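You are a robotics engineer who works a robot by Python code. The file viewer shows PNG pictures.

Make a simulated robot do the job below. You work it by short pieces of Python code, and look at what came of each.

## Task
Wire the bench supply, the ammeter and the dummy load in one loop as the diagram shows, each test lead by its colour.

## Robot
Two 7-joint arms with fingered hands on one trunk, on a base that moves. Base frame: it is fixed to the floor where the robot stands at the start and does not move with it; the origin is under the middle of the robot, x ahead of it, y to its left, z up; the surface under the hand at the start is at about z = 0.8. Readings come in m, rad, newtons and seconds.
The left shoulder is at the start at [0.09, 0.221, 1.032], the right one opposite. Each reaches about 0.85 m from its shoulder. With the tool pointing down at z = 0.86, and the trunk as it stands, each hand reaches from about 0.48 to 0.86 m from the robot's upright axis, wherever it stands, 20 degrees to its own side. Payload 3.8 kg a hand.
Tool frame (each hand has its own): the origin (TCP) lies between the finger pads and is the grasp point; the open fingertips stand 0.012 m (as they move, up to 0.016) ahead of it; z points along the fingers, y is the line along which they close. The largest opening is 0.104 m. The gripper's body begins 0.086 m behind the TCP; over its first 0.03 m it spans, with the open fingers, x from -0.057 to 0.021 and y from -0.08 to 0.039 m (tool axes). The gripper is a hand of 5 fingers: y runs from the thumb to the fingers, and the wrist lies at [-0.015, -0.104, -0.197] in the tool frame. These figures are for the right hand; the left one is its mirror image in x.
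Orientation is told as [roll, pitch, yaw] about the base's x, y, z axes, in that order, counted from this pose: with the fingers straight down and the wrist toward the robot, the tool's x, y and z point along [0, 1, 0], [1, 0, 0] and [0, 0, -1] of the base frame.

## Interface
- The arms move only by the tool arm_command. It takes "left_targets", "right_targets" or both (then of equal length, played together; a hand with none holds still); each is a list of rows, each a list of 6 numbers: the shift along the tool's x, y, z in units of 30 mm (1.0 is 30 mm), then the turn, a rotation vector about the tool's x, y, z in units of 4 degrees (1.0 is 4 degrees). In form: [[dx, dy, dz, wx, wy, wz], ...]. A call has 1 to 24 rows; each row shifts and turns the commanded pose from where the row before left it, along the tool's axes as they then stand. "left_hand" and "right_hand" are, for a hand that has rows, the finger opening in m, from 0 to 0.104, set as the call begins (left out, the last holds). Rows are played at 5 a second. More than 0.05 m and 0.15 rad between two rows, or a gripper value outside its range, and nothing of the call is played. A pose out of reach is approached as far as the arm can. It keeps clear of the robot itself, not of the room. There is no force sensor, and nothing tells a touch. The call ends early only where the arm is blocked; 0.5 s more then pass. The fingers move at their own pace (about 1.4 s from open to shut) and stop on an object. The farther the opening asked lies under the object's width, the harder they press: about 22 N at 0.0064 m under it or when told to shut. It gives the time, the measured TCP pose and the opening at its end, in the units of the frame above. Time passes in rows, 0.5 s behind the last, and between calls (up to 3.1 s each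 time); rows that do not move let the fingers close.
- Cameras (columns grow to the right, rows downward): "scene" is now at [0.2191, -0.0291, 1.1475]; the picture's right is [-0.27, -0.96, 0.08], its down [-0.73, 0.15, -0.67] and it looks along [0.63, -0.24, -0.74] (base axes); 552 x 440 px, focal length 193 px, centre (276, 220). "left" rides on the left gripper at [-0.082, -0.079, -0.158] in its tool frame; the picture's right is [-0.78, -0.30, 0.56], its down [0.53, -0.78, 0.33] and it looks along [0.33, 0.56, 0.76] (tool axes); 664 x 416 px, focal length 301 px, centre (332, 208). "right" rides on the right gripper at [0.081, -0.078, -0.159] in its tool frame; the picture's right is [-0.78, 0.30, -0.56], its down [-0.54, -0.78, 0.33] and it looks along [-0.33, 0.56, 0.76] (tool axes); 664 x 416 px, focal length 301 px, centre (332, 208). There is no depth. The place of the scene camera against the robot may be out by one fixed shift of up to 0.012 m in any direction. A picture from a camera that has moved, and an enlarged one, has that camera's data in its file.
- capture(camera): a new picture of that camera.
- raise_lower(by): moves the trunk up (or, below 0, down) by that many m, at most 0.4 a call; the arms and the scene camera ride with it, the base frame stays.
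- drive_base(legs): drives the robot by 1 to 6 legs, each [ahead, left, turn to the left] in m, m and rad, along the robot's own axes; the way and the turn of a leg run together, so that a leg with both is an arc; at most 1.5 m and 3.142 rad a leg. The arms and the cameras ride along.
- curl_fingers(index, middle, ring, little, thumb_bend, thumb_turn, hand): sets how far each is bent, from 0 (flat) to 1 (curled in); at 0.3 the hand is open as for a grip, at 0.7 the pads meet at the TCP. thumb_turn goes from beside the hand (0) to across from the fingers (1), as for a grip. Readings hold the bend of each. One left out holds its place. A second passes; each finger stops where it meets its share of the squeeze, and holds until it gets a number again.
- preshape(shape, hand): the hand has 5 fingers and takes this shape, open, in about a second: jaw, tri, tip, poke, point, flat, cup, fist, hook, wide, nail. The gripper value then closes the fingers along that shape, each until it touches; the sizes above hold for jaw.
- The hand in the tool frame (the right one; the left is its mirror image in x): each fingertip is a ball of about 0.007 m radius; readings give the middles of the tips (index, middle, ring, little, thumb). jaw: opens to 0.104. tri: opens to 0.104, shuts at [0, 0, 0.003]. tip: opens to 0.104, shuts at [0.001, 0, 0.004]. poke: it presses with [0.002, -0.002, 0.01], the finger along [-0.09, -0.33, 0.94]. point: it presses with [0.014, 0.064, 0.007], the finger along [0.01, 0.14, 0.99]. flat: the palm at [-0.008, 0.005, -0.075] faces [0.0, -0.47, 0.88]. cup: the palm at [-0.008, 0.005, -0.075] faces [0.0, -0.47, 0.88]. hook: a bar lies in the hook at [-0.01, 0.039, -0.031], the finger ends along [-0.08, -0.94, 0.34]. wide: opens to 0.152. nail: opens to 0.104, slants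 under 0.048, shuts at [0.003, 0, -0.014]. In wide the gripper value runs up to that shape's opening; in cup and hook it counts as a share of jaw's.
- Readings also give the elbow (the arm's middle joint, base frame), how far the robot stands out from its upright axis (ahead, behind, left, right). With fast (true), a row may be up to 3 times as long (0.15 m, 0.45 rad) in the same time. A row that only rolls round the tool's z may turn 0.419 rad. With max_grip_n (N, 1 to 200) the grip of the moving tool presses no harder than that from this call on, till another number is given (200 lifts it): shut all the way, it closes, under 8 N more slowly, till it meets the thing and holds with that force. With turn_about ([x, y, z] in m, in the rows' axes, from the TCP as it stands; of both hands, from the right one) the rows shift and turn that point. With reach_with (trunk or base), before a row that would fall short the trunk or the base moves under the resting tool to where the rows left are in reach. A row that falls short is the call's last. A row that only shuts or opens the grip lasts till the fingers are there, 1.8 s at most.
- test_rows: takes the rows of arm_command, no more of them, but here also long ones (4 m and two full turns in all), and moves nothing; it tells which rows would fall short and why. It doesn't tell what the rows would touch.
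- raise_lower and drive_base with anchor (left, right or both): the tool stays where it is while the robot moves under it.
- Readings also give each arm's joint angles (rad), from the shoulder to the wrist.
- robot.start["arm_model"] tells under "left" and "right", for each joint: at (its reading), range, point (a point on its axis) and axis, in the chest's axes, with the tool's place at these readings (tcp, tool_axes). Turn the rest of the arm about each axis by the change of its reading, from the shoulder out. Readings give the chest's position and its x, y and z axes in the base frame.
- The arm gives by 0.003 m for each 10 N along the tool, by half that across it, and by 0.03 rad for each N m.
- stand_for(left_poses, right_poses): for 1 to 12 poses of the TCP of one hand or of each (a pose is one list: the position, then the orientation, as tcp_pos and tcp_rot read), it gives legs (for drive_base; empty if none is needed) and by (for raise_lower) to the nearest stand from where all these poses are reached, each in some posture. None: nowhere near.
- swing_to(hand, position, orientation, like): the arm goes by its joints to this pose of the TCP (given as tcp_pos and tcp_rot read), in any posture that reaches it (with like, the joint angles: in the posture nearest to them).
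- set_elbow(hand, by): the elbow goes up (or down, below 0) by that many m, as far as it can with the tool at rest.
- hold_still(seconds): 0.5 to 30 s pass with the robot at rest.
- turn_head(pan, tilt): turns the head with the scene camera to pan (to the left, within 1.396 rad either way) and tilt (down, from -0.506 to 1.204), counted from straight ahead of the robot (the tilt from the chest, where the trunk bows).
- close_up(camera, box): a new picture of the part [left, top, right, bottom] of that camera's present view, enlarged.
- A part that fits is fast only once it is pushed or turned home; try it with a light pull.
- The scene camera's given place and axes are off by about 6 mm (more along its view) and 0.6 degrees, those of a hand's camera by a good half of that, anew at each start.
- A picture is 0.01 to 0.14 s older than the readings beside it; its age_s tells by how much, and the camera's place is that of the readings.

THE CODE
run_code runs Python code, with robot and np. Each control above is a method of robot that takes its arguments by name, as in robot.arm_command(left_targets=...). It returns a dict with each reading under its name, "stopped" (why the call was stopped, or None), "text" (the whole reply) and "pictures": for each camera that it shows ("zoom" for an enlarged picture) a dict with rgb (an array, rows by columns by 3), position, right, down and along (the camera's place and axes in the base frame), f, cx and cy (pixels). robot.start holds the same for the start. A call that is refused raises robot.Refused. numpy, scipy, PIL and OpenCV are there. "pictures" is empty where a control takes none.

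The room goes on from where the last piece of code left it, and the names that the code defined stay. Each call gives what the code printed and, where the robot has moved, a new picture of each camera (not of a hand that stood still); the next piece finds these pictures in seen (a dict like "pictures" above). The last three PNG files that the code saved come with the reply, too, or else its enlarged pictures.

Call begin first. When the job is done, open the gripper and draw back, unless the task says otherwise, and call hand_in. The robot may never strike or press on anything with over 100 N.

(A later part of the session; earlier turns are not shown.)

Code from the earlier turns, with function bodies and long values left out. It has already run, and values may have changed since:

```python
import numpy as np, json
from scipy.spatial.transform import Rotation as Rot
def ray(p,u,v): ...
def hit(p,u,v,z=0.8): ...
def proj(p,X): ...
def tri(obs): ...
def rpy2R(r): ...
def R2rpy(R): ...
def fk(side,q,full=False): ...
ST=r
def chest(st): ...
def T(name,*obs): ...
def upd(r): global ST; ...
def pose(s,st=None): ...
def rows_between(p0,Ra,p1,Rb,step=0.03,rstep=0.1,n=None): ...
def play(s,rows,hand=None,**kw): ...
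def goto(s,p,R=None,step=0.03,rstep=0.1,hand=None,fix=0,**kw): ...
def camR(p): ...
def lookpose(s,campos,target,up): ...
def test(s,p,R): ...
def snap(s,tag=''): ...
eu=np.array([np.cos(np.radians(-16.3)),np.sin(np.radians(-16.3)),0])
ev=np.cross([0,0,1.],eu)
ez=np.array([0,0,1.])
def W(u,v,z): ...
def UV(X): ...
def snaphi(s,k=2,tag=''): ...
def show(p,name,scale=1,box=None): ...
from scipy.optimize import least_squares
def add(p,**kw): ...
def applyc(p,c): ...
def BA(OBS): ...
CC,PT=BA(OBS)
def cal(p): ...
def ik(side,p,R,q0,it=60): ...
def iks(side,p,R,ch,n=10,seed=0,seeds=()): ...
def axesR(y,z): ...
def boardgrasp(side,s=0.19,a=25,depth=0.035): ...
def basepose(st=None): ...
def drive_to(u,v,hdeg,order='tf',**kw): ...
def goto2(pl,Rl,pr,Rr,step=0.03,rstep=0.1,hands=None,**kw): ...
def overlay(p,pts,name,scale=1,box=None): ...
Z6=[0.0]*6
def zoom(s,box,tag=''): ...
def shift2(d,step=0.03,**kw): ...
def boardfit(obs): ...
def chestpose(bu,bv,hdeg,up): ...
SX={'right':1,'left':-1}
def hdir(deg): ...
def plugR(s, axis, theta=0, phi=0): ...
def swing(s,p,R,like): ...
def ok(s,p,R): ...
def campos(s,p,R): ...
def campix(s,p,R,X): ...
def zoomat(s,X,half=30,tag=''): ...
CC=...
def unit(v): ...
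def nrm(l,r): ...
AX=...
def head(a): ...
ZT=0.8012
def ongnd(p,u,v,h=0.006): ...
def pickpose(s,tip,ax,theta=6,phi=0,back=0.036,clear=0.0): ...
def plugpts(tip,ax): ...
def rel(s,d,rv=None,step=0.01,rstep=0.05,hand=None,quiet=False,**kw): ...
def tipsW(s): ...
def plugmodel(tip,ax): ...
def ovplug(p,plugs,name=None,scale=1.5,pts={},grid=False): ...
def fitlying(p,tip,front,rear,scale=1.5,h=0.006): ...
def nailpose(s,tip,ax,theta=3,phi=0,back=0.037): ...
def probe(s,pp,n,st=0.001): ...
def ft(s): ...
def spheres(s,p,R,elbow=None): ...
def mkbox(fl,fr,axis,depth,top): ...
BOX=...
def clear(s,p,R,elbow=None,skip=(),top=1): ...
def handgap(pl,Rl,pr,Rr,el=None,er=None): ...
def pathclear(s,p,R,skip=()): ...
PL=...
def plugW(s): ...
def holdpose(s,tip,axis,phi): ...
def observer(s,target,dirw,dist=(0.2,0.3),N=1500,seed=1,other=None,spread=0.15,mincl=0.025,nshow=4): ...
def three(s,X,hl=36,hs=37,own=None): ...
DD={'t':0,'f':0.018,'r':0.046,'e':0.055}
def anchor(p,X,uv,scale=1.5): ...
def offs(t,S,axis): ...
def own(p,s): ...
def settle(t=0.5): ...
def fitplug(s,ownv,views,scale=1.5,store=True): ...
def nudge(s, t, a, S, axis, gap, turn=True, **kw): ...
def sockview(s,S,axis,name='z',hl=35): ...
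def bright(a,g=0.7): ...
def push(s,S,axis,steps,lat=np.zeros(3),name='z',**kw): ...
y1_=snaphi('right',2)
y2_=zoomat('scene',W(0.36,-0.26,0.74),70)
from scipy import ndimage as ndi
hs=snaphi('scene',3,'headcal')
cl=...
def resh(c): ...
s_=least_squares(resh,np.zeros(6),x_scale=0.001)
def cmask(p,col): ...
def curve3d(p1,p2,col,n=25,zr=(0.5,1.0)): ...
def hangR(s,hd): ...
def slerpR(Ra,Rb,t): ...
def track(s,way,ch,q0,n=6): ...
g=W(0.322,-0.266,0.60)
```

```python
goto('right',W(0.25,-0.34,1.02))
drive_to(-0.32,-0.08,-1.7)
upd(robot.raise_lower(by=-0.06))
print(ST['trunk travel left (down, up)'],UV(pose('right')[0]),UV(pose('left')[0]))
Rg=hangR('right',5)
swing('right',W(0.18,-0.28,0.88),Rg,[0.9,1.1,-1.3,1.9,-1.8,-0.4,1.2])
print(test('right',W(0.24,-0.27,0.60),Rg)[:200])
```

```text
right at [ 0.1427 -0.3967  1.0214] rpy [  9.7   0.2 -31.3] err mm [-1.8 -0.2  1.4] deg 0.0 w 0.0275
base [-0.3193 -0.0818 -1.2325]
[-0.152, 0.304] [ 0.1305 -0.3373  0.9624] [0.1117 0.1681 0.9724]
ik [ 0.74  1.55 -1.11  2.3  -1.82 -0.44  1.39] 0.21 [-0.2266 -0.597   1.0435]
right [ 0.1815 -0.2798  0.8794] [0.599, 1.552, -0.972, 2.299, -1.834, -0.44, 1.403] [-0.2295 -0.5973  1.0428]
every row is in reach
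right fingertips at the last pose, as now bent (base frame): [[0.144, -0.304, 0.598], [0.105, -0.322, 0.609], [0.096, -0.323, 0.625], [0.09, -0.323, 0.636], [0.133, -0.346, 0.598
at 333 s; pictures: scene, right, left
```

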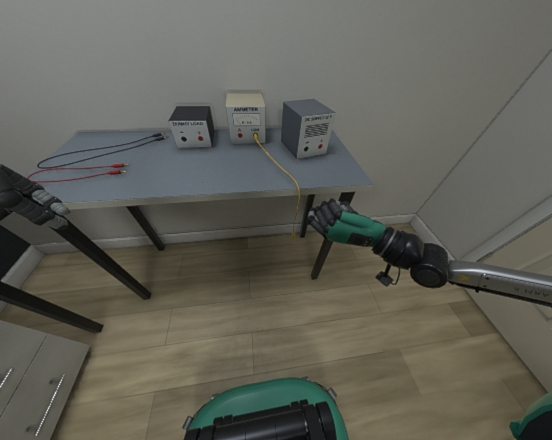

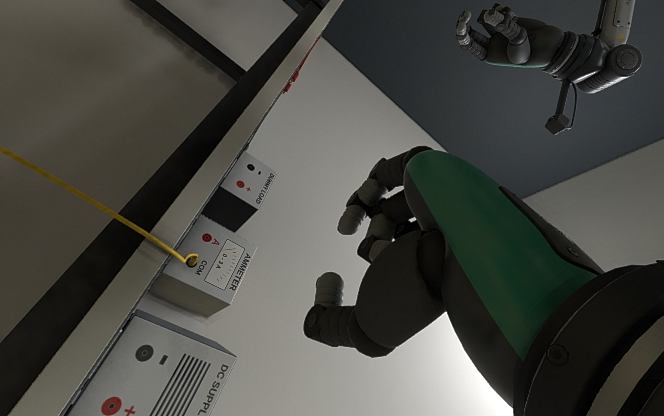

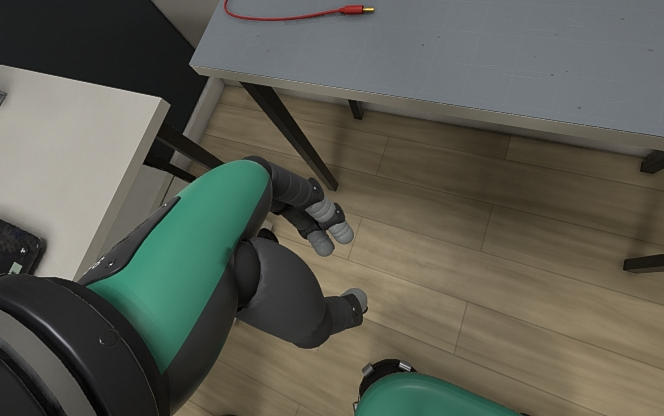

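```python
goto('right',W(0.255,-0.27,0.60),Rg,step=0.02,hand=0.032)
print(ST['right_joint angles'])
BOX['table']=(W(0.571,0.01,ZT-0.04),BOX['table'][1],np.array([0.226,0.55,0.04]))
tg=W(0.31,-0.266,0.595)
ob=observer('left',tg,W(-0.2,0.9,0.35),dist=(0.28,0.4),N=5000,other=[pose('right'),(W(0.33,-0.27,0.6),Rg)],mincl=0.04,spread=0.2)
for x in ob[:3]: print(pathclear('left',x[1],x[2]),test('left',x[1],x[2])[:120])
```

```text
right at [ 0.1664 -0.3331  0.602 ] rpy [-90.1   0.3  78.5] err mm [-2.6 -2.4  2. ] deg 0.36 w 0.0311
[0.754, 0.747, -1.407, 1.145, -2.382, -0.82, 1.731]
0.95 [ 0.2558 -0.1811  0.7385] [ 0.6  0.3 -0.8  1.4 -1.2  0.5 -1. ] cam [0.2447 0.0107 0.7022] (np.float64(369.0), np.float64(84.0)) 0.062
1.03 [ 0.2714 -0.1761  0.741 ] [ 0.5  0.1 -0.5  1.3 -1.   0.5 -1.9] cam [0.2394 0.0133 0.7047] (np.float64(260.0), np.float64(104.0)) 0.068
1.05 [ 0.2041 -0.1851  0.6618] [ 0.9  0.4 -1.1  1.4 -1.7  0.8 -0.6] cam [ 0.2504 -0.0045  0.7207] (np.float64(475.0), np.float64(210.0)) 0.059
1.05 [ 0.1774 -0.1663  0.6448] [ 0.7  0.4 -1.   1.3 -1.4  0.8 -1.7] cam [ 0.2526 -0.0036  0.723 ] (np.float64(468.0), np.float64(124.0)) 0.067
((0.0593, 'table', 'cam'), (0.078, 'idxPIP', 'ringcurl')) every row is in reach
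left fingertips at the last pose, as now bent (base frame): [[0.196, -0.259, 0.72], [0.181, -0.261
((0.0542, 'table', 'idxDIP'), (0.068, 'litMCP', 'litMCP')) every row is in reach
left fingertips at the last pose, as now bent (base frame): [[0.223, -0.259, 0.727], [0.207, -0.26
((0.055, 'table', 'cam'), (0.059, 'idx', 'litMCP')) every row is in reach
left fingertips at the last pose, as now bent (base frame): [[0.144, -0.238, 0.639], [0.128, -0.23
at 337 s; pictures: scene, right
```

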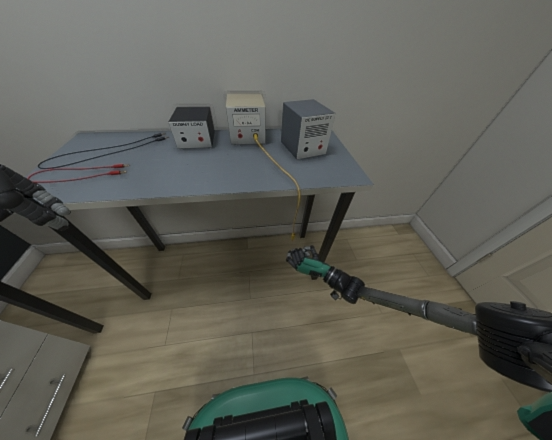

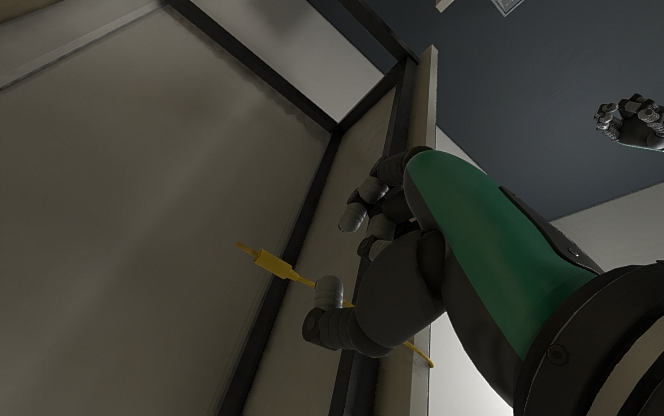

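```python
goto('left',ob[2][1]+ev*0.04-eu*0.01,ob[2][2],step=0.02,rstep=0.08);settle(1)
def bz(p,g=0.6): q=dict(p);q['rgb']=bright(p['rgb'],g);return q
za=zoomat('right',tg,40);zb=zoomat('left',tg,40)
ovplug(bz(za),[],'za');ovplug(bz(zb),[],'zb')
```

```text
left at [ 0.145  -0.1974  0.6613] rpy [ 78.2  69.6 171.7] err mm [-0.5 -3.6 -0.5] deg 0.12 w 0.0309
at 343 s; pictures: scene, left, za.png, zb.png
```

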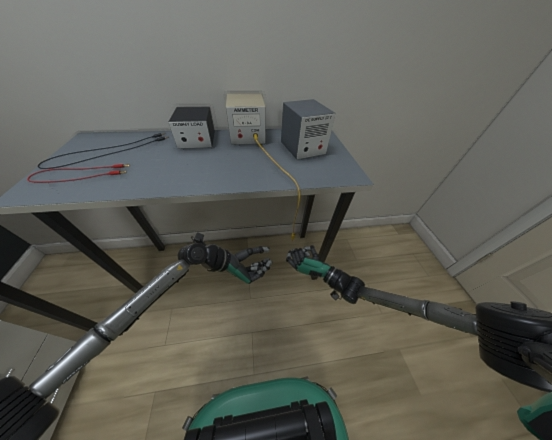

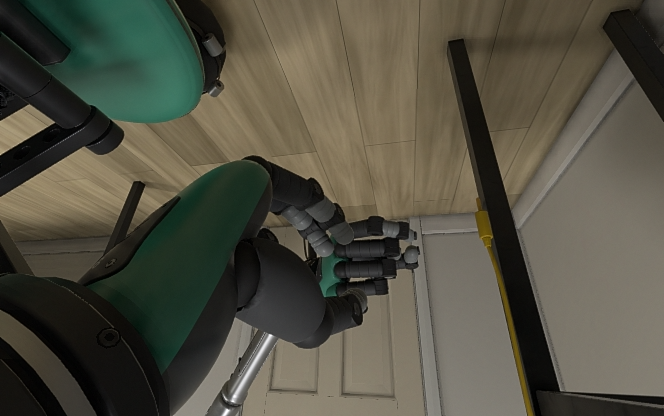

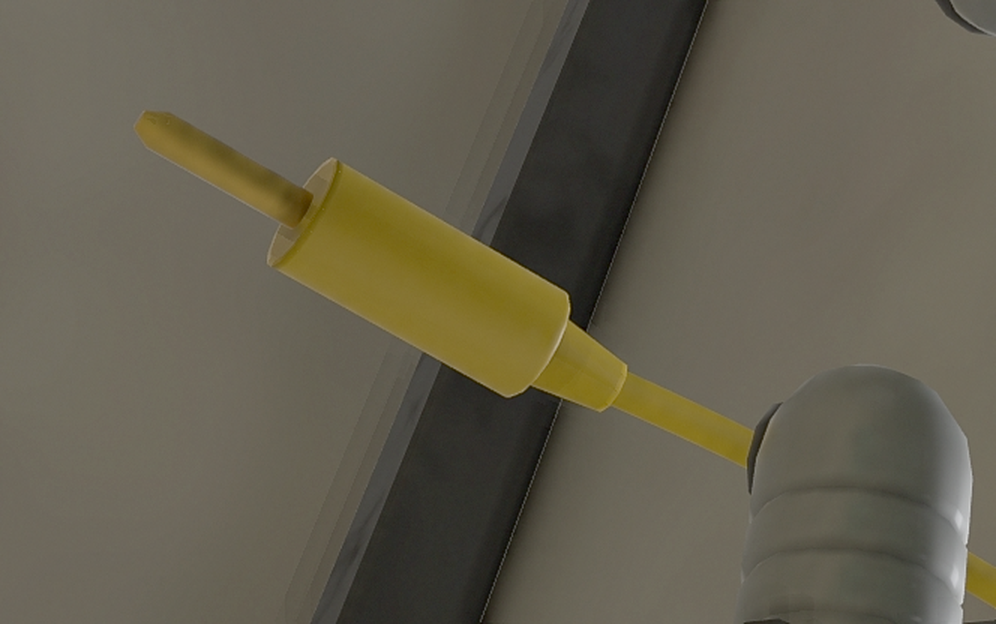

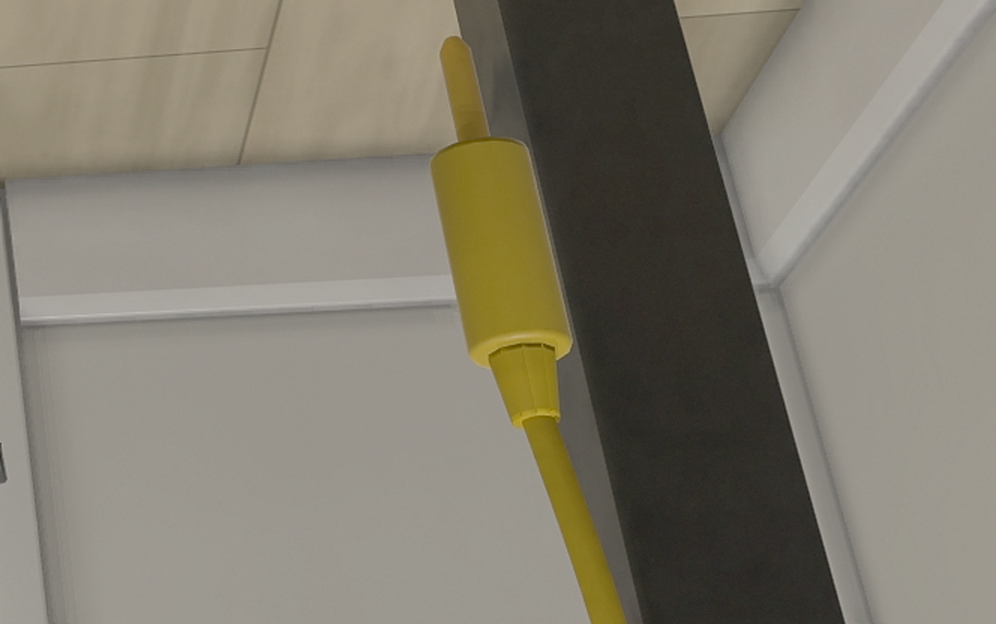

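```python
def fitfree(views,scale=1.5):
    Pt={k:tri([(cal(p),d[k][0]/scale,d[k][1]/scale) for p,d in views if k in d])[0] for k in 'te' if sum(k in d for p,d in views)>1}
    t0=Pt['t'];a0=unit(Pt['t']-Pt['e']); b=unit(np.cross(a0,ez+0.3*eu));c=np.cross(a0,b)
    def mk(x): return t0+x[:3],unit(a0+b*x[3]+c*x[4])
    def res(x):
        t,a=mk(x); return np.concatenate([(proj(cal(p),t-a*DD[k])-np.array(uv)/scale)/p['f']*np.linalg.norm(t-p['position'])*1000 for p,d in views for k,uv in d.items()])
    r=least_squares(res,np.zeros(5),x_scale=[1e-3]*3+[0.02]*2);t,a=mk(r.x);print('res',np.round(r.fun,1),'tip',UV(t),'axis',UV(a));return t,a
th,ah=fitfree([(own(za,'right'),dict(t=(139,120),f=(303,211),r=(537,343),e=(612,387))),(zb,dict(t=(453,39),f=(479,154),r=(520,349),e=(536,417)))])
def airpose(s,t,a,zhint,theta=7,back=0.037,zt=-0.0142):
    x=SX[s]*a; z=unit(zhint-a*(zhint@a)); R=np.array([x,np.cross(z,x),z]).T@Rot.from_euler('y',SX[s]*theta,degrees=True).as_matrix()
    return t-a*back-R@np.array([SX[s]*0.003,-0.001,zt]),R
pg,RG=airpose('right',th,ah,hdir(5))
print(UV(pg),test('right',pg,RG)[:100])
goto('right',pg-RG[:,2]*0.03,RG,step=0.01)
goto('right',pg,RG,step=0.005);settle(1)
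za=zoom('right',[260,190,420,290]);zb=zoomat('left',th-ah*0.03,40)
ovplug(bz(za),[(th,ah)],'za');ovplug(bz(zb),[(th,ah)],'zb',pts=dict(zip(('i','m','t'),tipsW('right'))))
```

```text
res [-0.1 -0.1 -0.3 -0.2 -0.1 -0.2 -0.4 -0.6  0.  -0.1 -0.1  0.3  0.1  0.6 -0.1  0.4] tip [ 0.312  -0.2674  0.5543] axis [ 0.0032 -0.0062 -1.    ]
[ 0.3262 -0.2649  0.5925] every row is in reach
right fingertips at the last pose, as now bent (base frame): [[0.231, -0.319, 
right at [ 0.2103 -0.339   0.596 ] rpy [-83.3   0.3  78.4] err mm [ 0.8  0.9 -0.1] deg 0.34 w 0.0311
right at [ 0.2388 -0.3459  0.5925] rpy [-83.3   0.3  79.1] err mm [ 0.1 -0.1 -0. ] deg 0.46 w 0.0311
at 348 s; pictures: scene, right, za.png, zb.png
```

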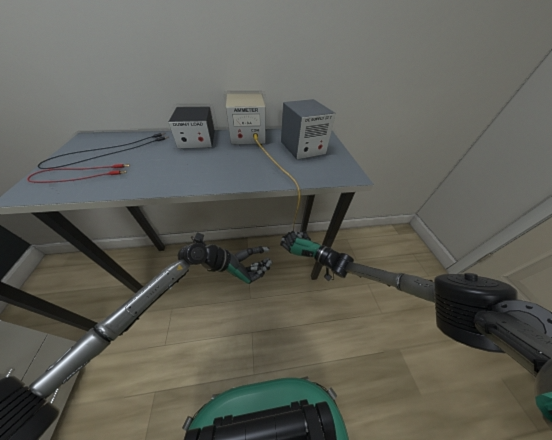

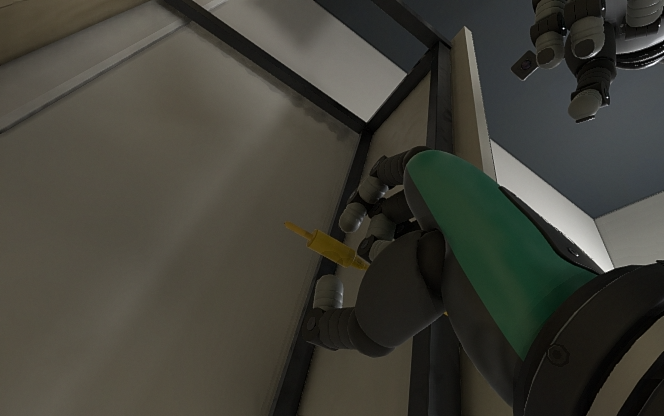

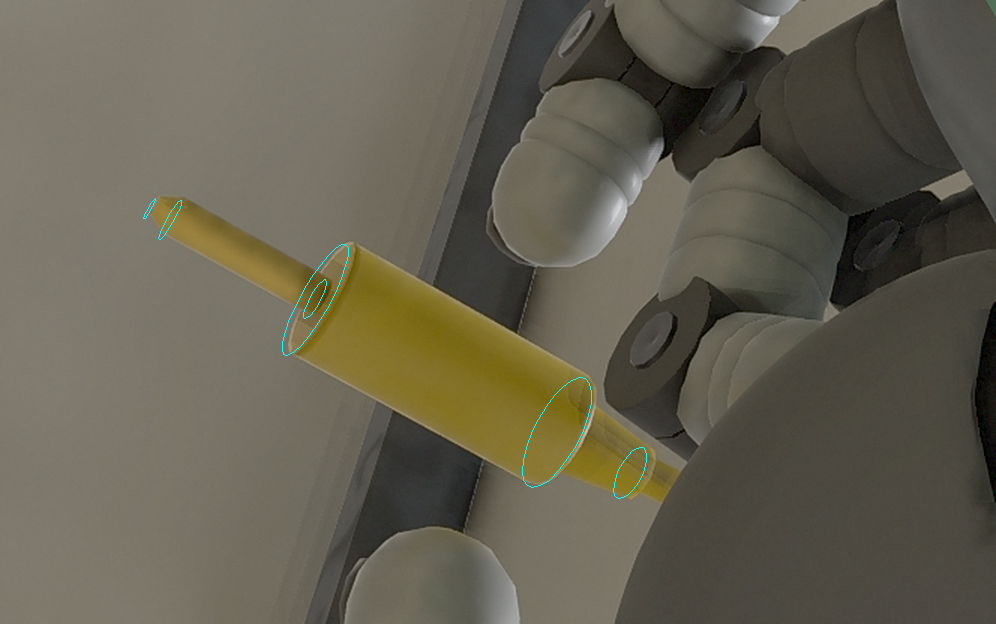

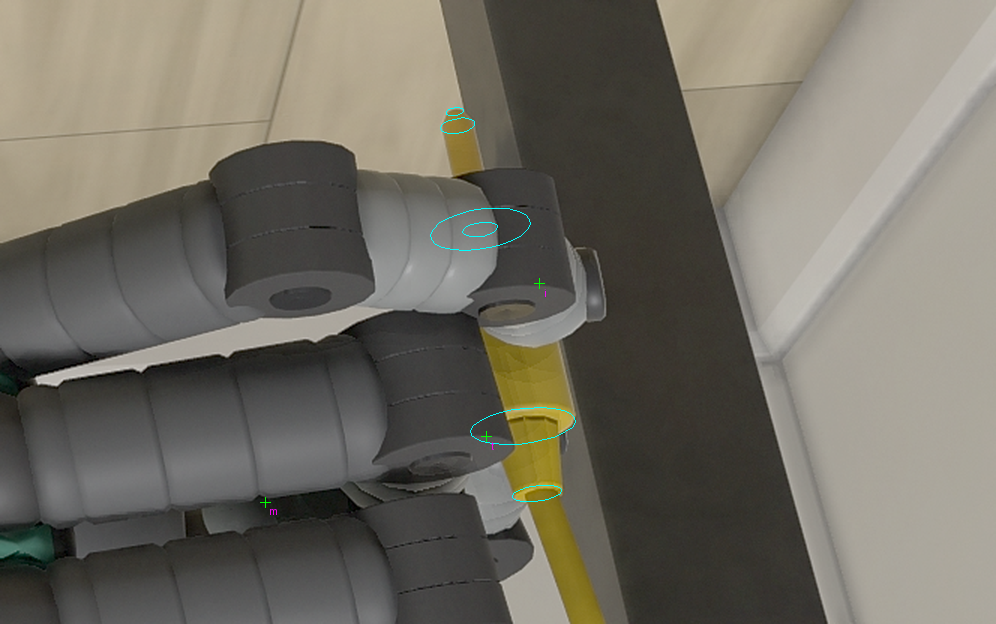

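```python
r=play('right',[Z6],hand=0.0,max_grip_n=5);r=play('right',[Z6]*4)
print(r['right_width'],ft('right'))
z1_=zoom('right',[260,190,420,290])
rel('right',-eu*0.03+ez*0.02,step=0.008);settle()
za=zoom('right',[260,190,420,290]);zb=zoomat('left',pose('right')[0],40)
print(r['right_width'],ft('right'))
ovplug(bz(z1_),[],'z1');ovplug(bz(za),[],'za');ovplug(bz(zb),[],'zb')
```

```text
0.0058 [[4.0, 9.4, -12.9], [-8.5, -3.4, -56.7], [2.7, -13.3, -15.4]]
right moved mm (uvz) [-31.9  -0.3  19.8] now [ 0.2944 -0.2652  0.6123] w 0.0058
0.0058 [[4.0, 9.4, -12.9], [-8.5, -3.4, -56.7], [2.7, -13.3, -15.4]]
at 352 s; pictures: scene, right, z1.png, za.png, zb.png
```

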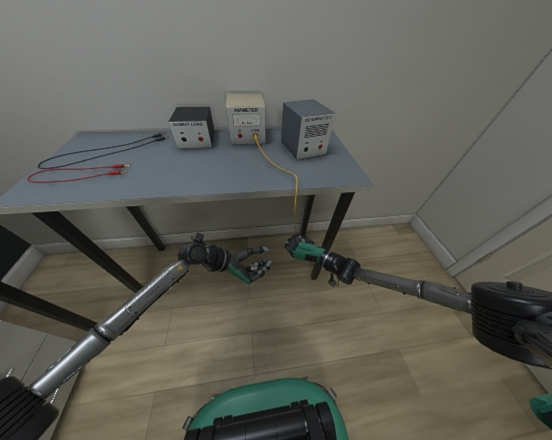

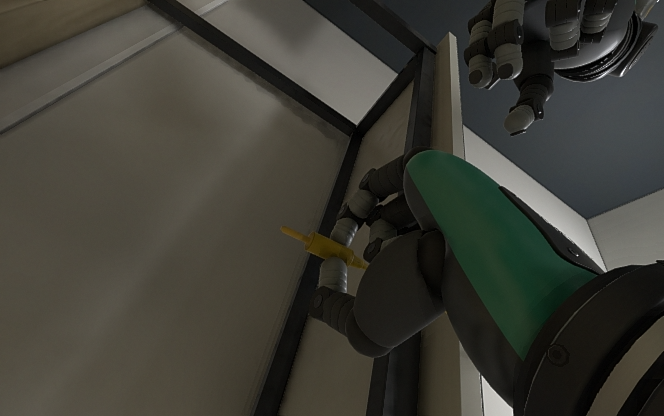

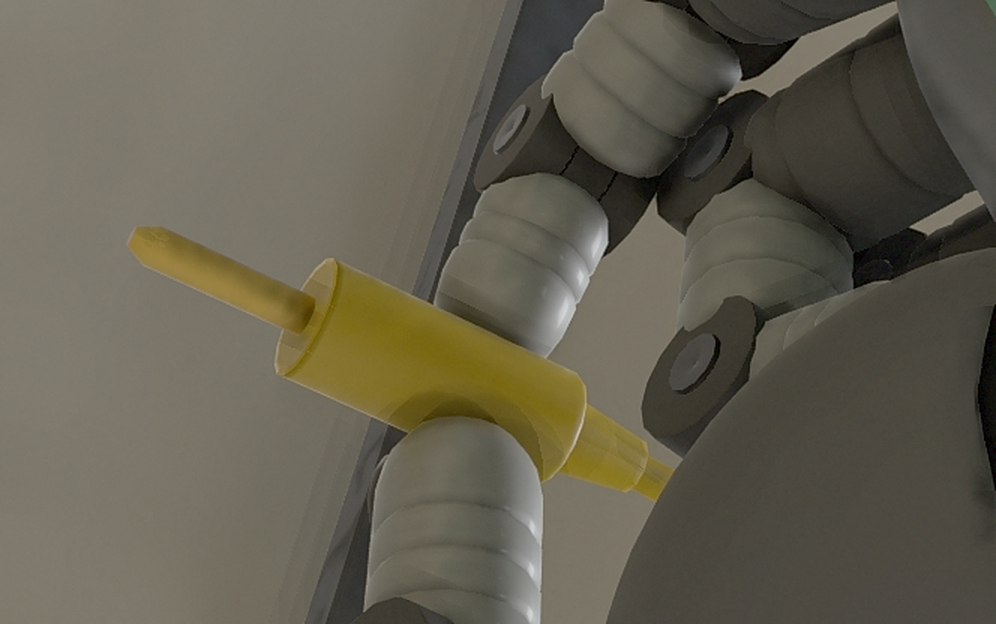

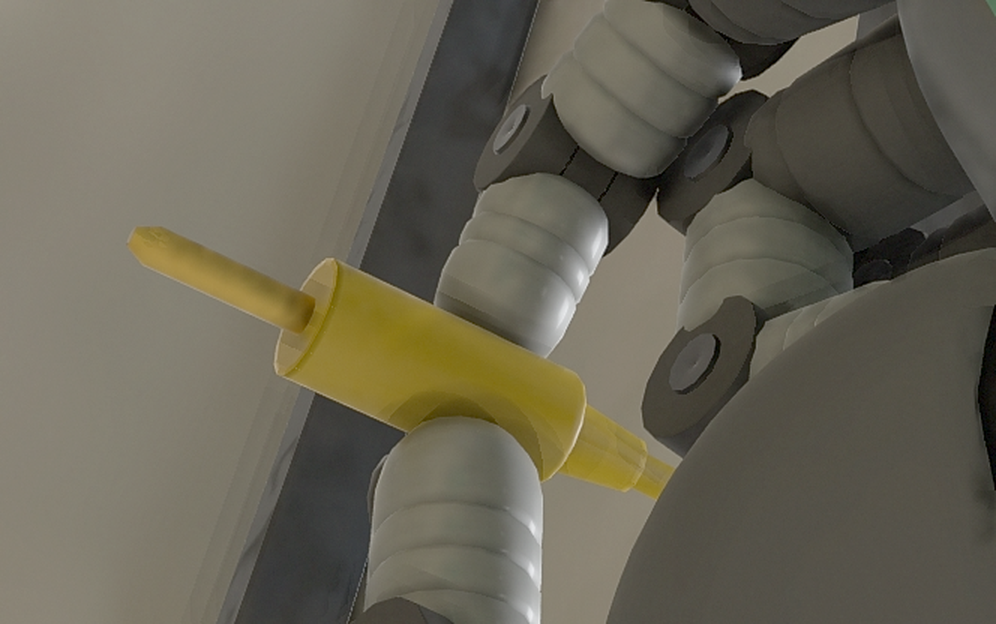

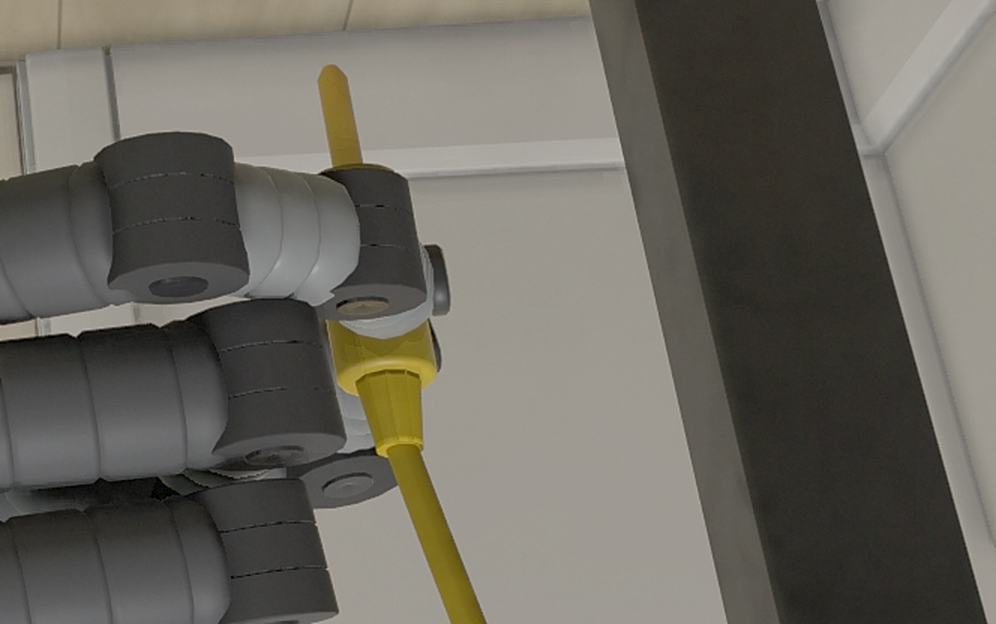

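```python
PL['right']=(np.array([0.0405,-0.004,-0.0109]),unit([0.995,-0.07,0.07]))
fitplug('right',(za,dict(t=(131,239),f=(306,317),r=(555,428),e=(635,466))),[(zb,dict(t=(330,67),r=(387,373),e=(400,447)))])
p_,R_=pose('left')
print(pathclear('left',W(0.15,0.08,0.75),R_));goto('left',W(0.15,0.08,0.75),R_,step=0.025)
pl,Rl=W(0.15,0.25,1.03),plugR('left',hdir(-50),15,15)
print(pathclear('left',pl,Rl),test('left',pl,Rl)[:100]);goto('left',pl,Rl,step=0.025)
c,C=chest(ST)
pe,Re=W(0.27,-0.15,0.90),plugR('right',hdir(80),5,5)
qa=ik('right',C.T@(W(0.27,-0.25,0.74)-c),C.T@pose('right')[1],ST['right_joint angles'])[0]
qb=ik('right',C.T@(pe-c),C.T@Re,[1.6,0.5,-1.6,1.4,1.0,-1.4,0.7])[0];print(qa,qb)
WAY=[]
for t in np.linspace(0,1,7):
    q=qa+(qb-qa)*t; p,R=fk('right',q); p=c+C@p;R=C@R; WAY.append((p,R)); print(round(t,2),UV(p),'x',UV(R[:,0]),'z',UV(R[:,2]))
```

```text
res mm [ 0.2  0.1  0.1  0.1  0.1  0.2 -0.4 -0.3  0.  -0.2 -0.   0.6 -0.1 -0.3] tool shift [ 1.2 -0.2  0.3]
tool tip [ 0.0406 -0.0048 -0.0111] axis [ 0.9906 -0.0917  0.1014] world [ 0.2806 -0.2718  0.5737] head -93.2 pitch -84.4
((0.0735, 'table', 'cam'), (0.113, 'idx', 'litMCP'))
left at [0.1664 0.0384 0.7513] rpy [ 77.8  69.6 171.4] err mm [-0.   3.7  1.3] deg 0.18 w 0.0309
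((0.1243, 'table', 'cam'), (0.358, 'idx', 'litMCP')) every row is in reach
left fingertips at the last pose, as now bent (base frame): [[0.236, 0.199, 1.
left at [0.2144 0.1986 1.032 ] rpy [-15.   15.   23.8] err mm [0.3 0.7 2. ] deg 0.15 w 0.0309
[ 1.1226  1.0648 -1.6011  1.7422 -1.9368 -0.4508  1.5318] [ 1.8527  0.5852 -1.5177  1.7291  1.0974 -1.419   1.3512]
0.0 [ 0.27 -0.25  0.74] x [-0.1156 -0.016  -0.9932] z [ 0.9888  0.0933 -0.1165]
0.17 [ 0.3322 -0.2516  0.8203] x [-0.1169  0.4212 -0.8994] z [ 0.9843 -0.0719 -0.1615]
0.33 [ 0.377  -0.2652  0.8739] x [-0.0646  0.7499 -0.6584] z [ 0.929  -0.1957 -0.314 ]
0.5 [ 0.3989 -0.2702  0.8958] x [ 0.0151  0.9303 -0.3664] z [ 0.8076 -0.2274 -0.5441]
0.67 [ 0.3917 -0.2512  0.8953] x [ 0.1005  0.988  -0.1173] z [ 0.602  -0.1542 -0.7834]
0.83 [ 0.3492 -0.2068  0.8906] x [0.1666 0.9854 0.0348] z [ 0.3031 -0.0175 -0.9528]
1.0 [ 0.27 -0.15  0.9 ] x [0.1805 0.9797 0.0868] z [-0.0704  0.1009 -0.9924]
at 359 s; pictures: scene, left
```

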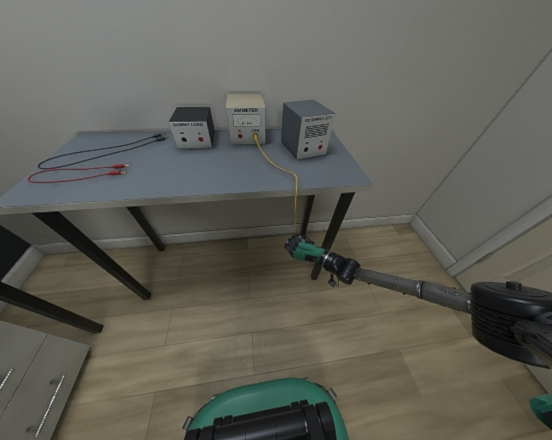

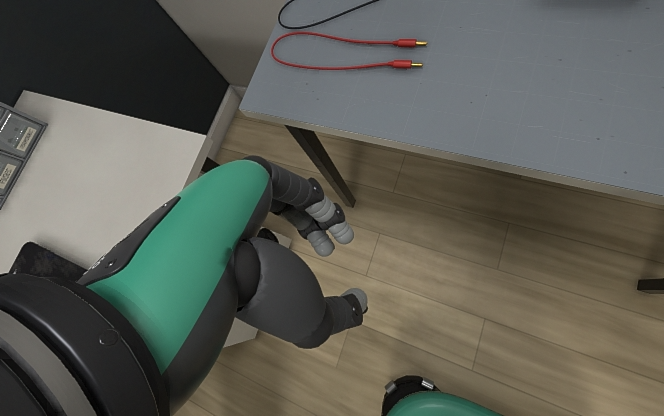

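```python
POS=[(0.285,-0.25,0.72),(0.285,-0.22,0.80),(0.30,-0.18,0.86),(0.32,-0.15,0.885),(0.33,-0.13,0.89),(0.32,-0.12,0.89),(0.29,-0.11,0.90)]
ims=[]
for (p_,R_),P_ in zip(WAY,POS):
    p_=W(*P_); pc=pathclear('right',p_,R_); t=test('right',p_,R_); print(pc,t[:60])
    if pc[0][0]<0.015 or not t.startswith('every'): print(t);break
    goto('right',p_,R_,step=0.015,rstep=0.05); print(ST['right_joint angles'],ST['right_width'])
    ims.append(bright(zoom('right',[260,190,420,290])['rgb'])[::2,::2])
    if ST['right_width']<0.003: break
ims+= [ims[0]*0]*(8-len(ims))
show(np.vstack([np.hstack(ims[:4]),np.hstack(ims[4:])]),'z')
```

```text
((0.0554, 'table', 'thb'), (0.529, 'thbIP', 'litMCP')) every row is in reach
right fingertips at the last pose, as 
right at [ 0.2042 -0.3213  0.721 ] rpy [-83.3   0.4  79. ] err mm [ 0.8 -1.4  1. ] deg 0.17 w 0.0053
[0.888, 0.99, -1.304, 1.644, -2.253, -0.374, 1.749] 0.0053
((0.0547, 'table', 'thb'), (0.471, 'thbIP', 'litMCP')) every row is in reach
right fingertips at the last pose, as 
right at [ 0.2125 -0.291   0.7991] rpy [-79.5 -24.   65. ] err mm [ 0.7  0.1 -0.9] deg 0.37 w 0.0053
[0.489, 0.813, -0.78, 1.871, -1.623, -0.312, 1.237] 0.0053
((0.0528, 'table', 'idx'), (0.402, 'thbIP', 'idxMCP')) every row is in reach
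right fingertips at the last pose, as 
right at [ 0.2378 -0.256   0.86  ] rpy [-64.1 -43.1  43.8] err mm [0.4 1.  0. ] deg 0.47 w 0.0054
[0.534, 0.571, -0.752, 1.972, -0.955, -0.585, 0.747] 0.0054
((0.0687, 'table', 'thb'), (0.299, 'thbIP', 'cam')) every row is in reach
right fingertips at the last pose, as 
right at [ 0.2644 -0.233   0.8853] rpy [-34.1 -49.    9.5] err mm [-0.6  0.8  0.3] deg 0.37 w 0.0056
[0.632, 0.281, -0.731, 1.922, -0.745, -0.923, 0.674] 0.0056
((0.0812, 'table', 'thb'), (0.231, 'thbIP', 'cam')) every row is in reach
right fingertips at the last pose, as 
right at [ 0.2813 -0.2178  0.8914] rpy [ -8.4 -37.6 -16.7] err mm [ 1.1 -0.4  1.4] deg 0.33 w 0.0056
[0.853, 0.183, -0.771, 1.831, -0.449, -1.295, 0.785] 0.0056
((0.0886, 'table', 'thb'), (0.219, 'thbIP', 'cam')) every row is in reach
right fingertips at the last pose, as 
right at [ 0.2742 -0.204   0.8888] rpy [  2.  -17.6 -26.3] err mm [ 0.7  1.  -1.2] deg 0.22 w 0.0057
[1.086, 0.188, -0.796, 1.731, -0.012, -1.59, 0.916] 0.0057
((0.0956, 'table', 'idx'), (0.219, 'cam', 'cam')) every row is in reach
right fingertips at the last pose, as 
right at [ 0.2463 -0.1867  0.8988] rpy [  4.8   4.9 -26.5] err mm [-1.2  0.3 -1.2] deg 0.31 w 0.0057
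[1.307, 0.208, -0.813, 1.583, 0.494, -1.791, 0.998] 0.0057
at 375 s; pictures: scene, right, z.png
```

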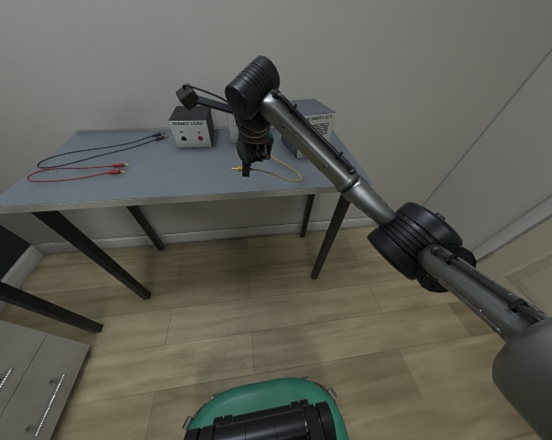

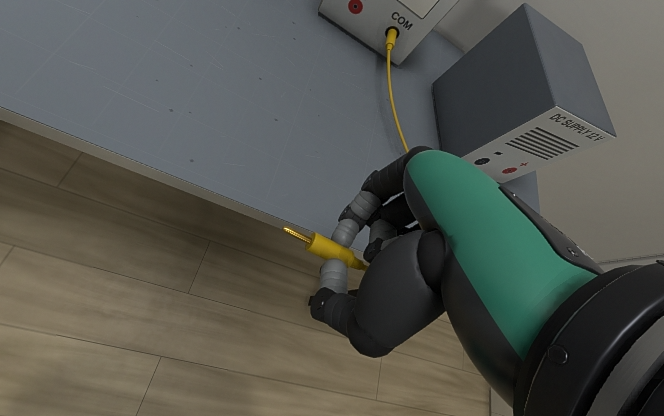

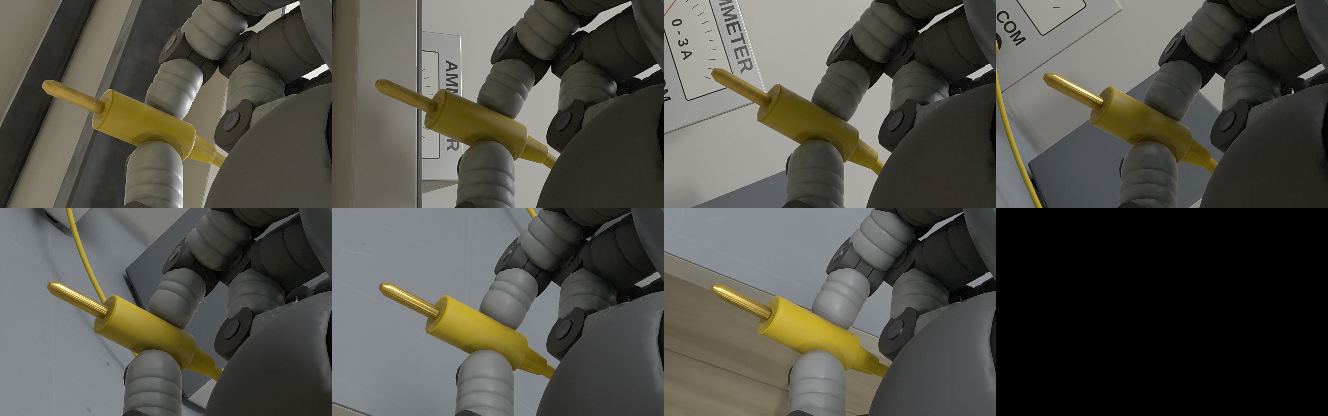

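```python
upd(robot.set_elbow(hand='right',by=0.08));print(ST['right_joint angles'],UV(pose('right')[0]))
upd(robot.raise_lower(by=0.06,anchor='right'));print(UV(pose('right')[0]),UV(pose('left')[0]))
drive_to(-0.19,0.02,-1.7);print(UV(pose('right')[0]))
p,R=holdpose('right',W(0.46,0.03,0.86),hdir(50),15);print(pathclear('right',p,R),test('right',p,R)[:150])
goto('right',p,R,step=0.012,rstep=0.06)
drive_to(0.0,0.17,-1.7,anchor='right');print(UV(pose('right')[0]),ST['right_joint angles'],UV(pose('left')[0]))
upd(robot.turn_head(pan=-0.15,tilt=0.6))
p,R=holdpose('right',PT['Lp']-AX['L']*0.05,AX['L'],25);print(pathclear('right',p,R),test('right',p,R)[:150],test('right',p+AX['L']*0.075,R)[:150])
```

```text
[1.614, 0.391, -1.215, 1.583, 0.869, -1.595, 1.241] [ 0.2891 -0.1101  0.8988]
[ 0.2909 -0.1107  0.8989] [0.1496 0.2516 1.0901]
base [-0.1872  0.0179 -1.5763]
[ 0.4202 -0.0068  0.9001]
((0.0434, 'table', 'idx'), (0.244, 'thbIP', 'cam')) every row is in reach
right fingertips at the last pose, as now bent (base frame): [[0.423, -0.129, 0.855], [0.41, -0.136, 0.9], [0.394, -0.144, 0.906
right at [ 0.4153 -0.1201  0.8452] rpy [  4.3  15.1 -61.7] err mm [-0.1 -0.2  0.2] deg 0.16 w 0.0057
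base [ 0.0011  0.1756 -1.6336]
[0.4328 0.0034 0.844 ] [1.175, 0.934, -1.211, 2.178, 0.866, -1.74, 1.916] [0.4658 0.5093 1.0909]
((0.0203, 'table', 'idxDIP'), (0.378, 'thbIP', 'cam')) every row is in reach
right fingertips at the last pose, as now bent (base frame): [[0.526, -0.114, 0.835], [0.509, -0.115, 0.88], [0.493, -0.109, 0.8 every row is in reach
right fingertips at the last pose, as now bent (base frame): [[0.597, -0.138, 0.835], [0.581, -0.139, 0.879], [0.564, -0.132, 0.
at 389 s; pictures: scene, right, left
```

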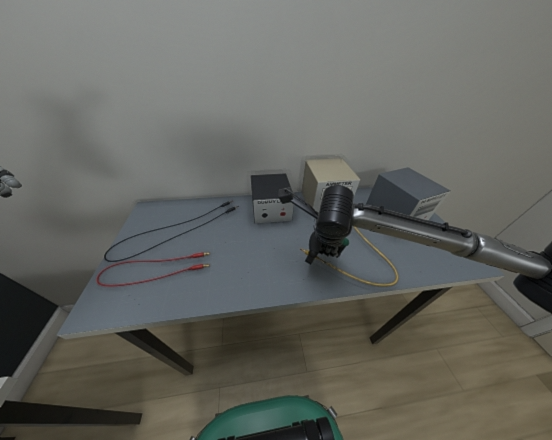

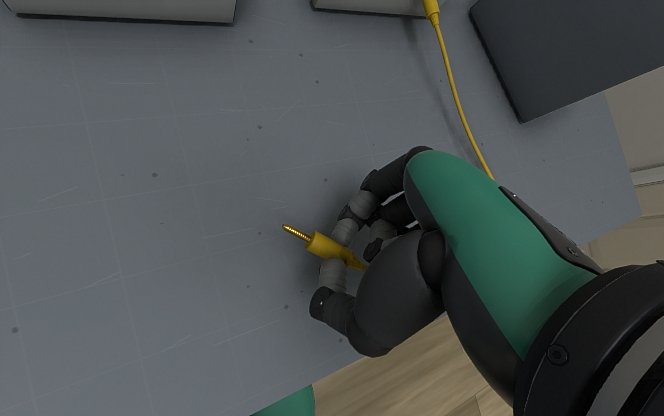

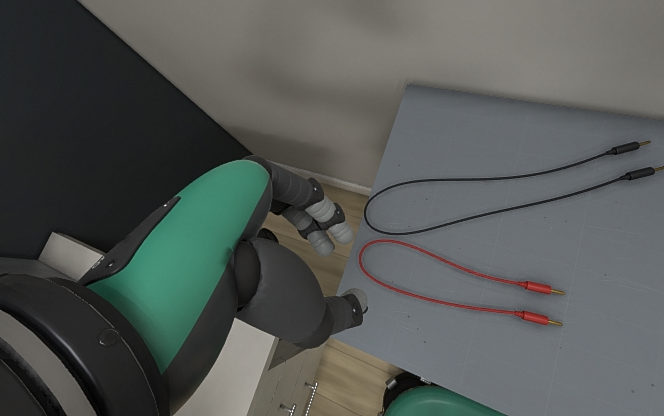

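```python
goto('right',p,R,step=0.012,rstep=0.06)
OBL=(np.array([0.434,-0.1939,0.9196])-PT['COM'],rpy2R(np.radians([-146.4,72.9,-69.6])))
po,Ro=PT['Lp']+OBL[0],OBL[1]
print(pathclear('left',po,Ro),test('left',po,Ro)[:100])
goto('left',po,Ro,step=0.02,rstep=0.08);settle()
za,zb,zc=three('right',PT['Lp']-AX['L']*0.05,hl=50)
pts={k:PT[k] for k in ('Lp','Lm')}
ovplug(bz(za),[],'za');ovplug(bz(zb),[],'zb',pts=pts);ovplug(bz(zc),[],'zc',pts=pts)
```

```text
right at [ 0.5291 -0.1008  0.828 ] rpy [   3.5   25.1 -114.1] err mm [ 1.2 -0.2  0.9] deg 0.3 w 0.0057
((0.0533, 'table', 'litMCP'), (0.08, 'idx', 'w1')) every row is in reach
left fingertips at the last pose, as now bent (base frame): [[0.491, -0.002, 0
left at [0.4818 0.0108 0.9173] rpy [-147.    72.8  -70.3] err mm [ 1.3  2.3 -2.7] deg 0.25 w 0.0309
at 398 s; pictures: scene, right, left, za.png, zb.png, zc.png
```

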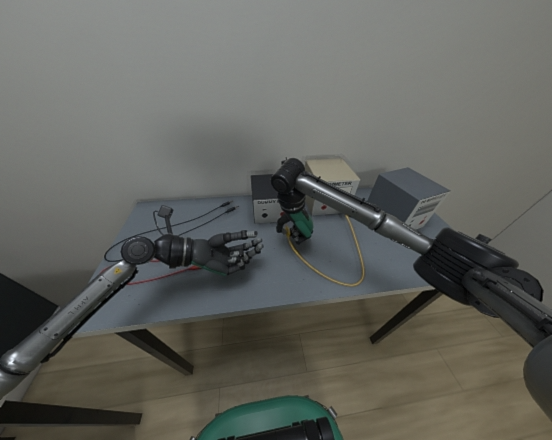

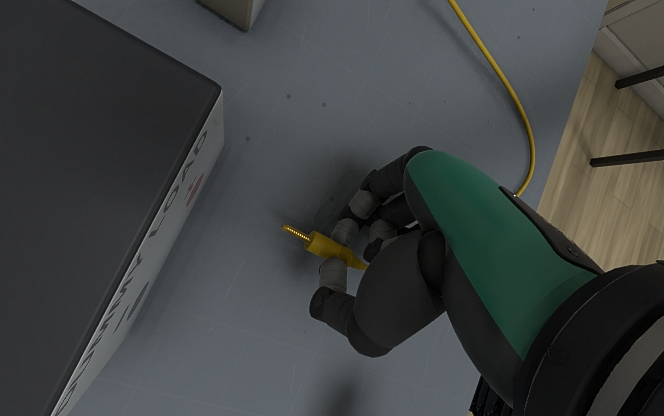

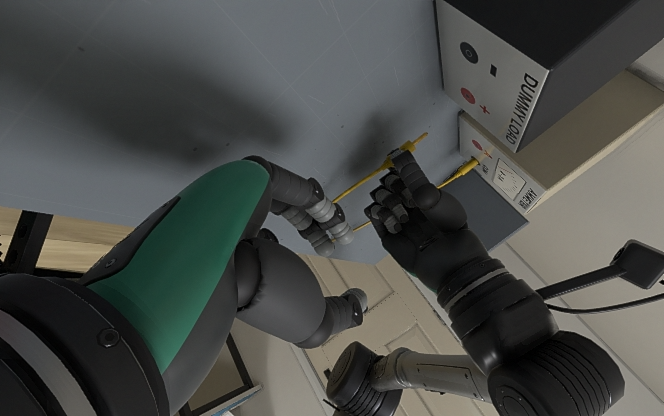

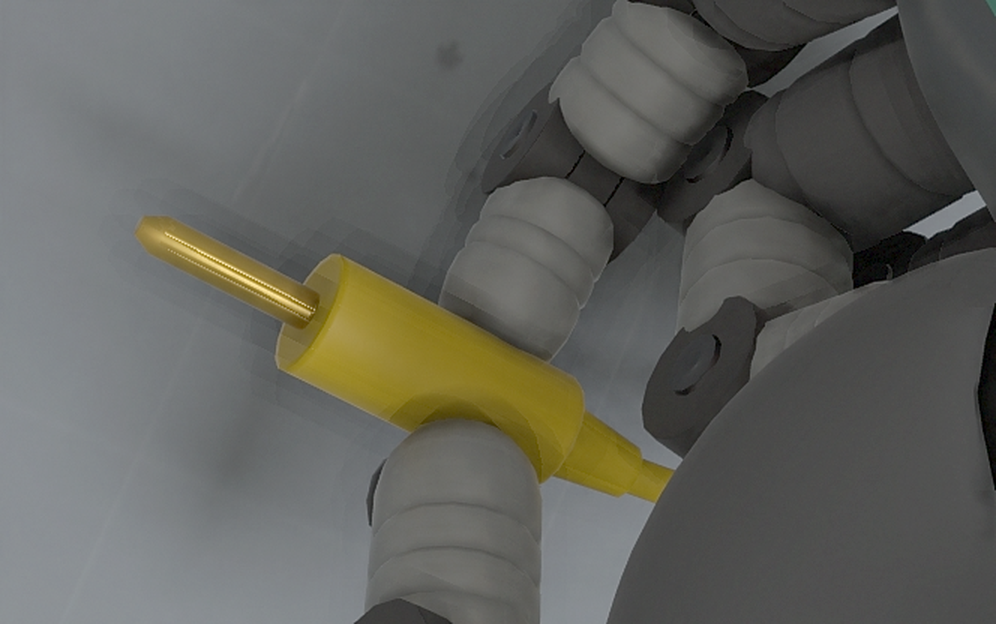

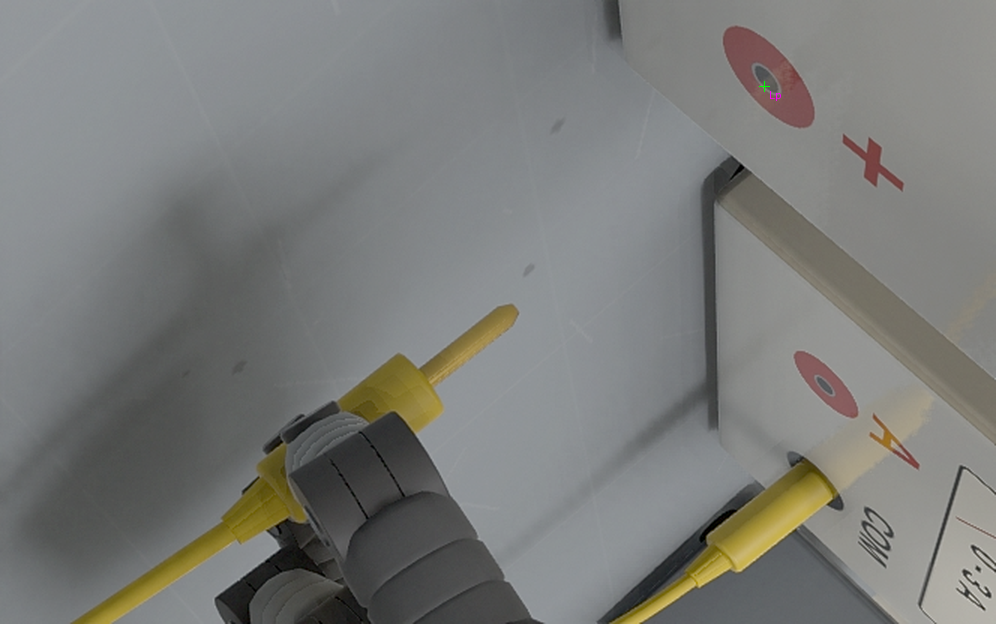

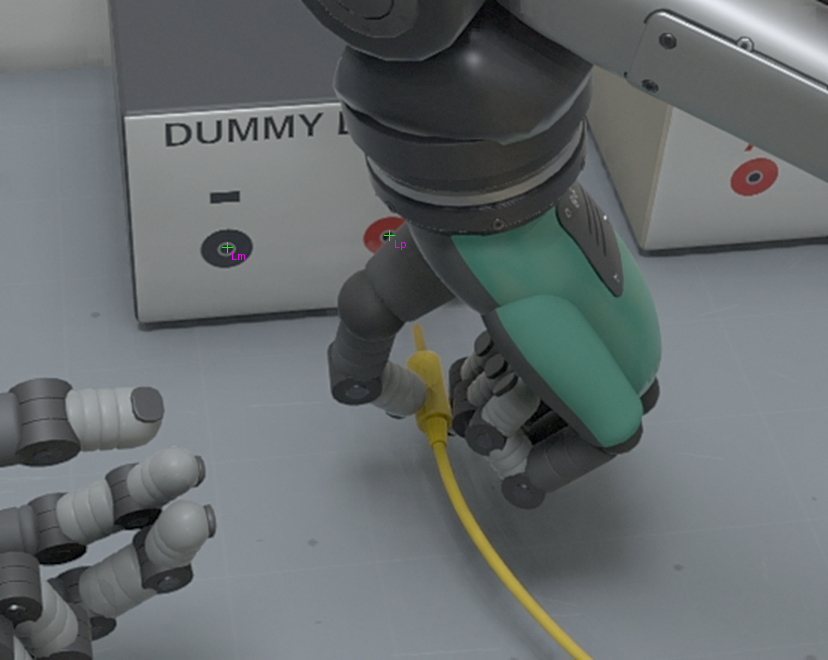

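```python
t,a=fitplug('right',(za,dict(t=(140,229),f=(308,312),r=(553,430),e=(629,470))),[(anchor(zb,PT['Lp'],(766,78)),dict(t=(515,310),f=(418,379),e=(233,529))),(anchor(zc,PT['Lm'],(226.5,248.5)),dict(t=(417,324),e=(438,443)))])
print(offs(t,PT['Lp'],AX['L']))
nudge('right',t,a,PT['Lp'],AX['L'],0.004);settle()
zb,zc=sockview('right',PT['Lp'],AX['L'])
```

```text
anchor shift mm [-0.8 -0.6  0.7]
anchor shift mm [ 0.2 -0.2  0.3]
res mm [ 0.  -0.3  0.2 -0.1  0.   0.4 -0.3  0.1  0.  -0.6  0.5  0.3 -0.2  0.2 -0.2 -0.   0.4  0.4] tool shift [-0.2  0.7  0.1]
tool tip [ 0.0411 -0.004  -0.0128] axis [ 0.9959 -0.0607  0.0674] world [0.576  0.0437 0.843 ] head -4.4 pitch 1.0
[-48.3  -1.2   1.5]
right moved mm (uvz) [42.2 -1.9 -1.2] now [0.5789 0.0493 0.8262] w 0.0057
at 402 s; pictures: scene, right, zb.png, zc.png
```

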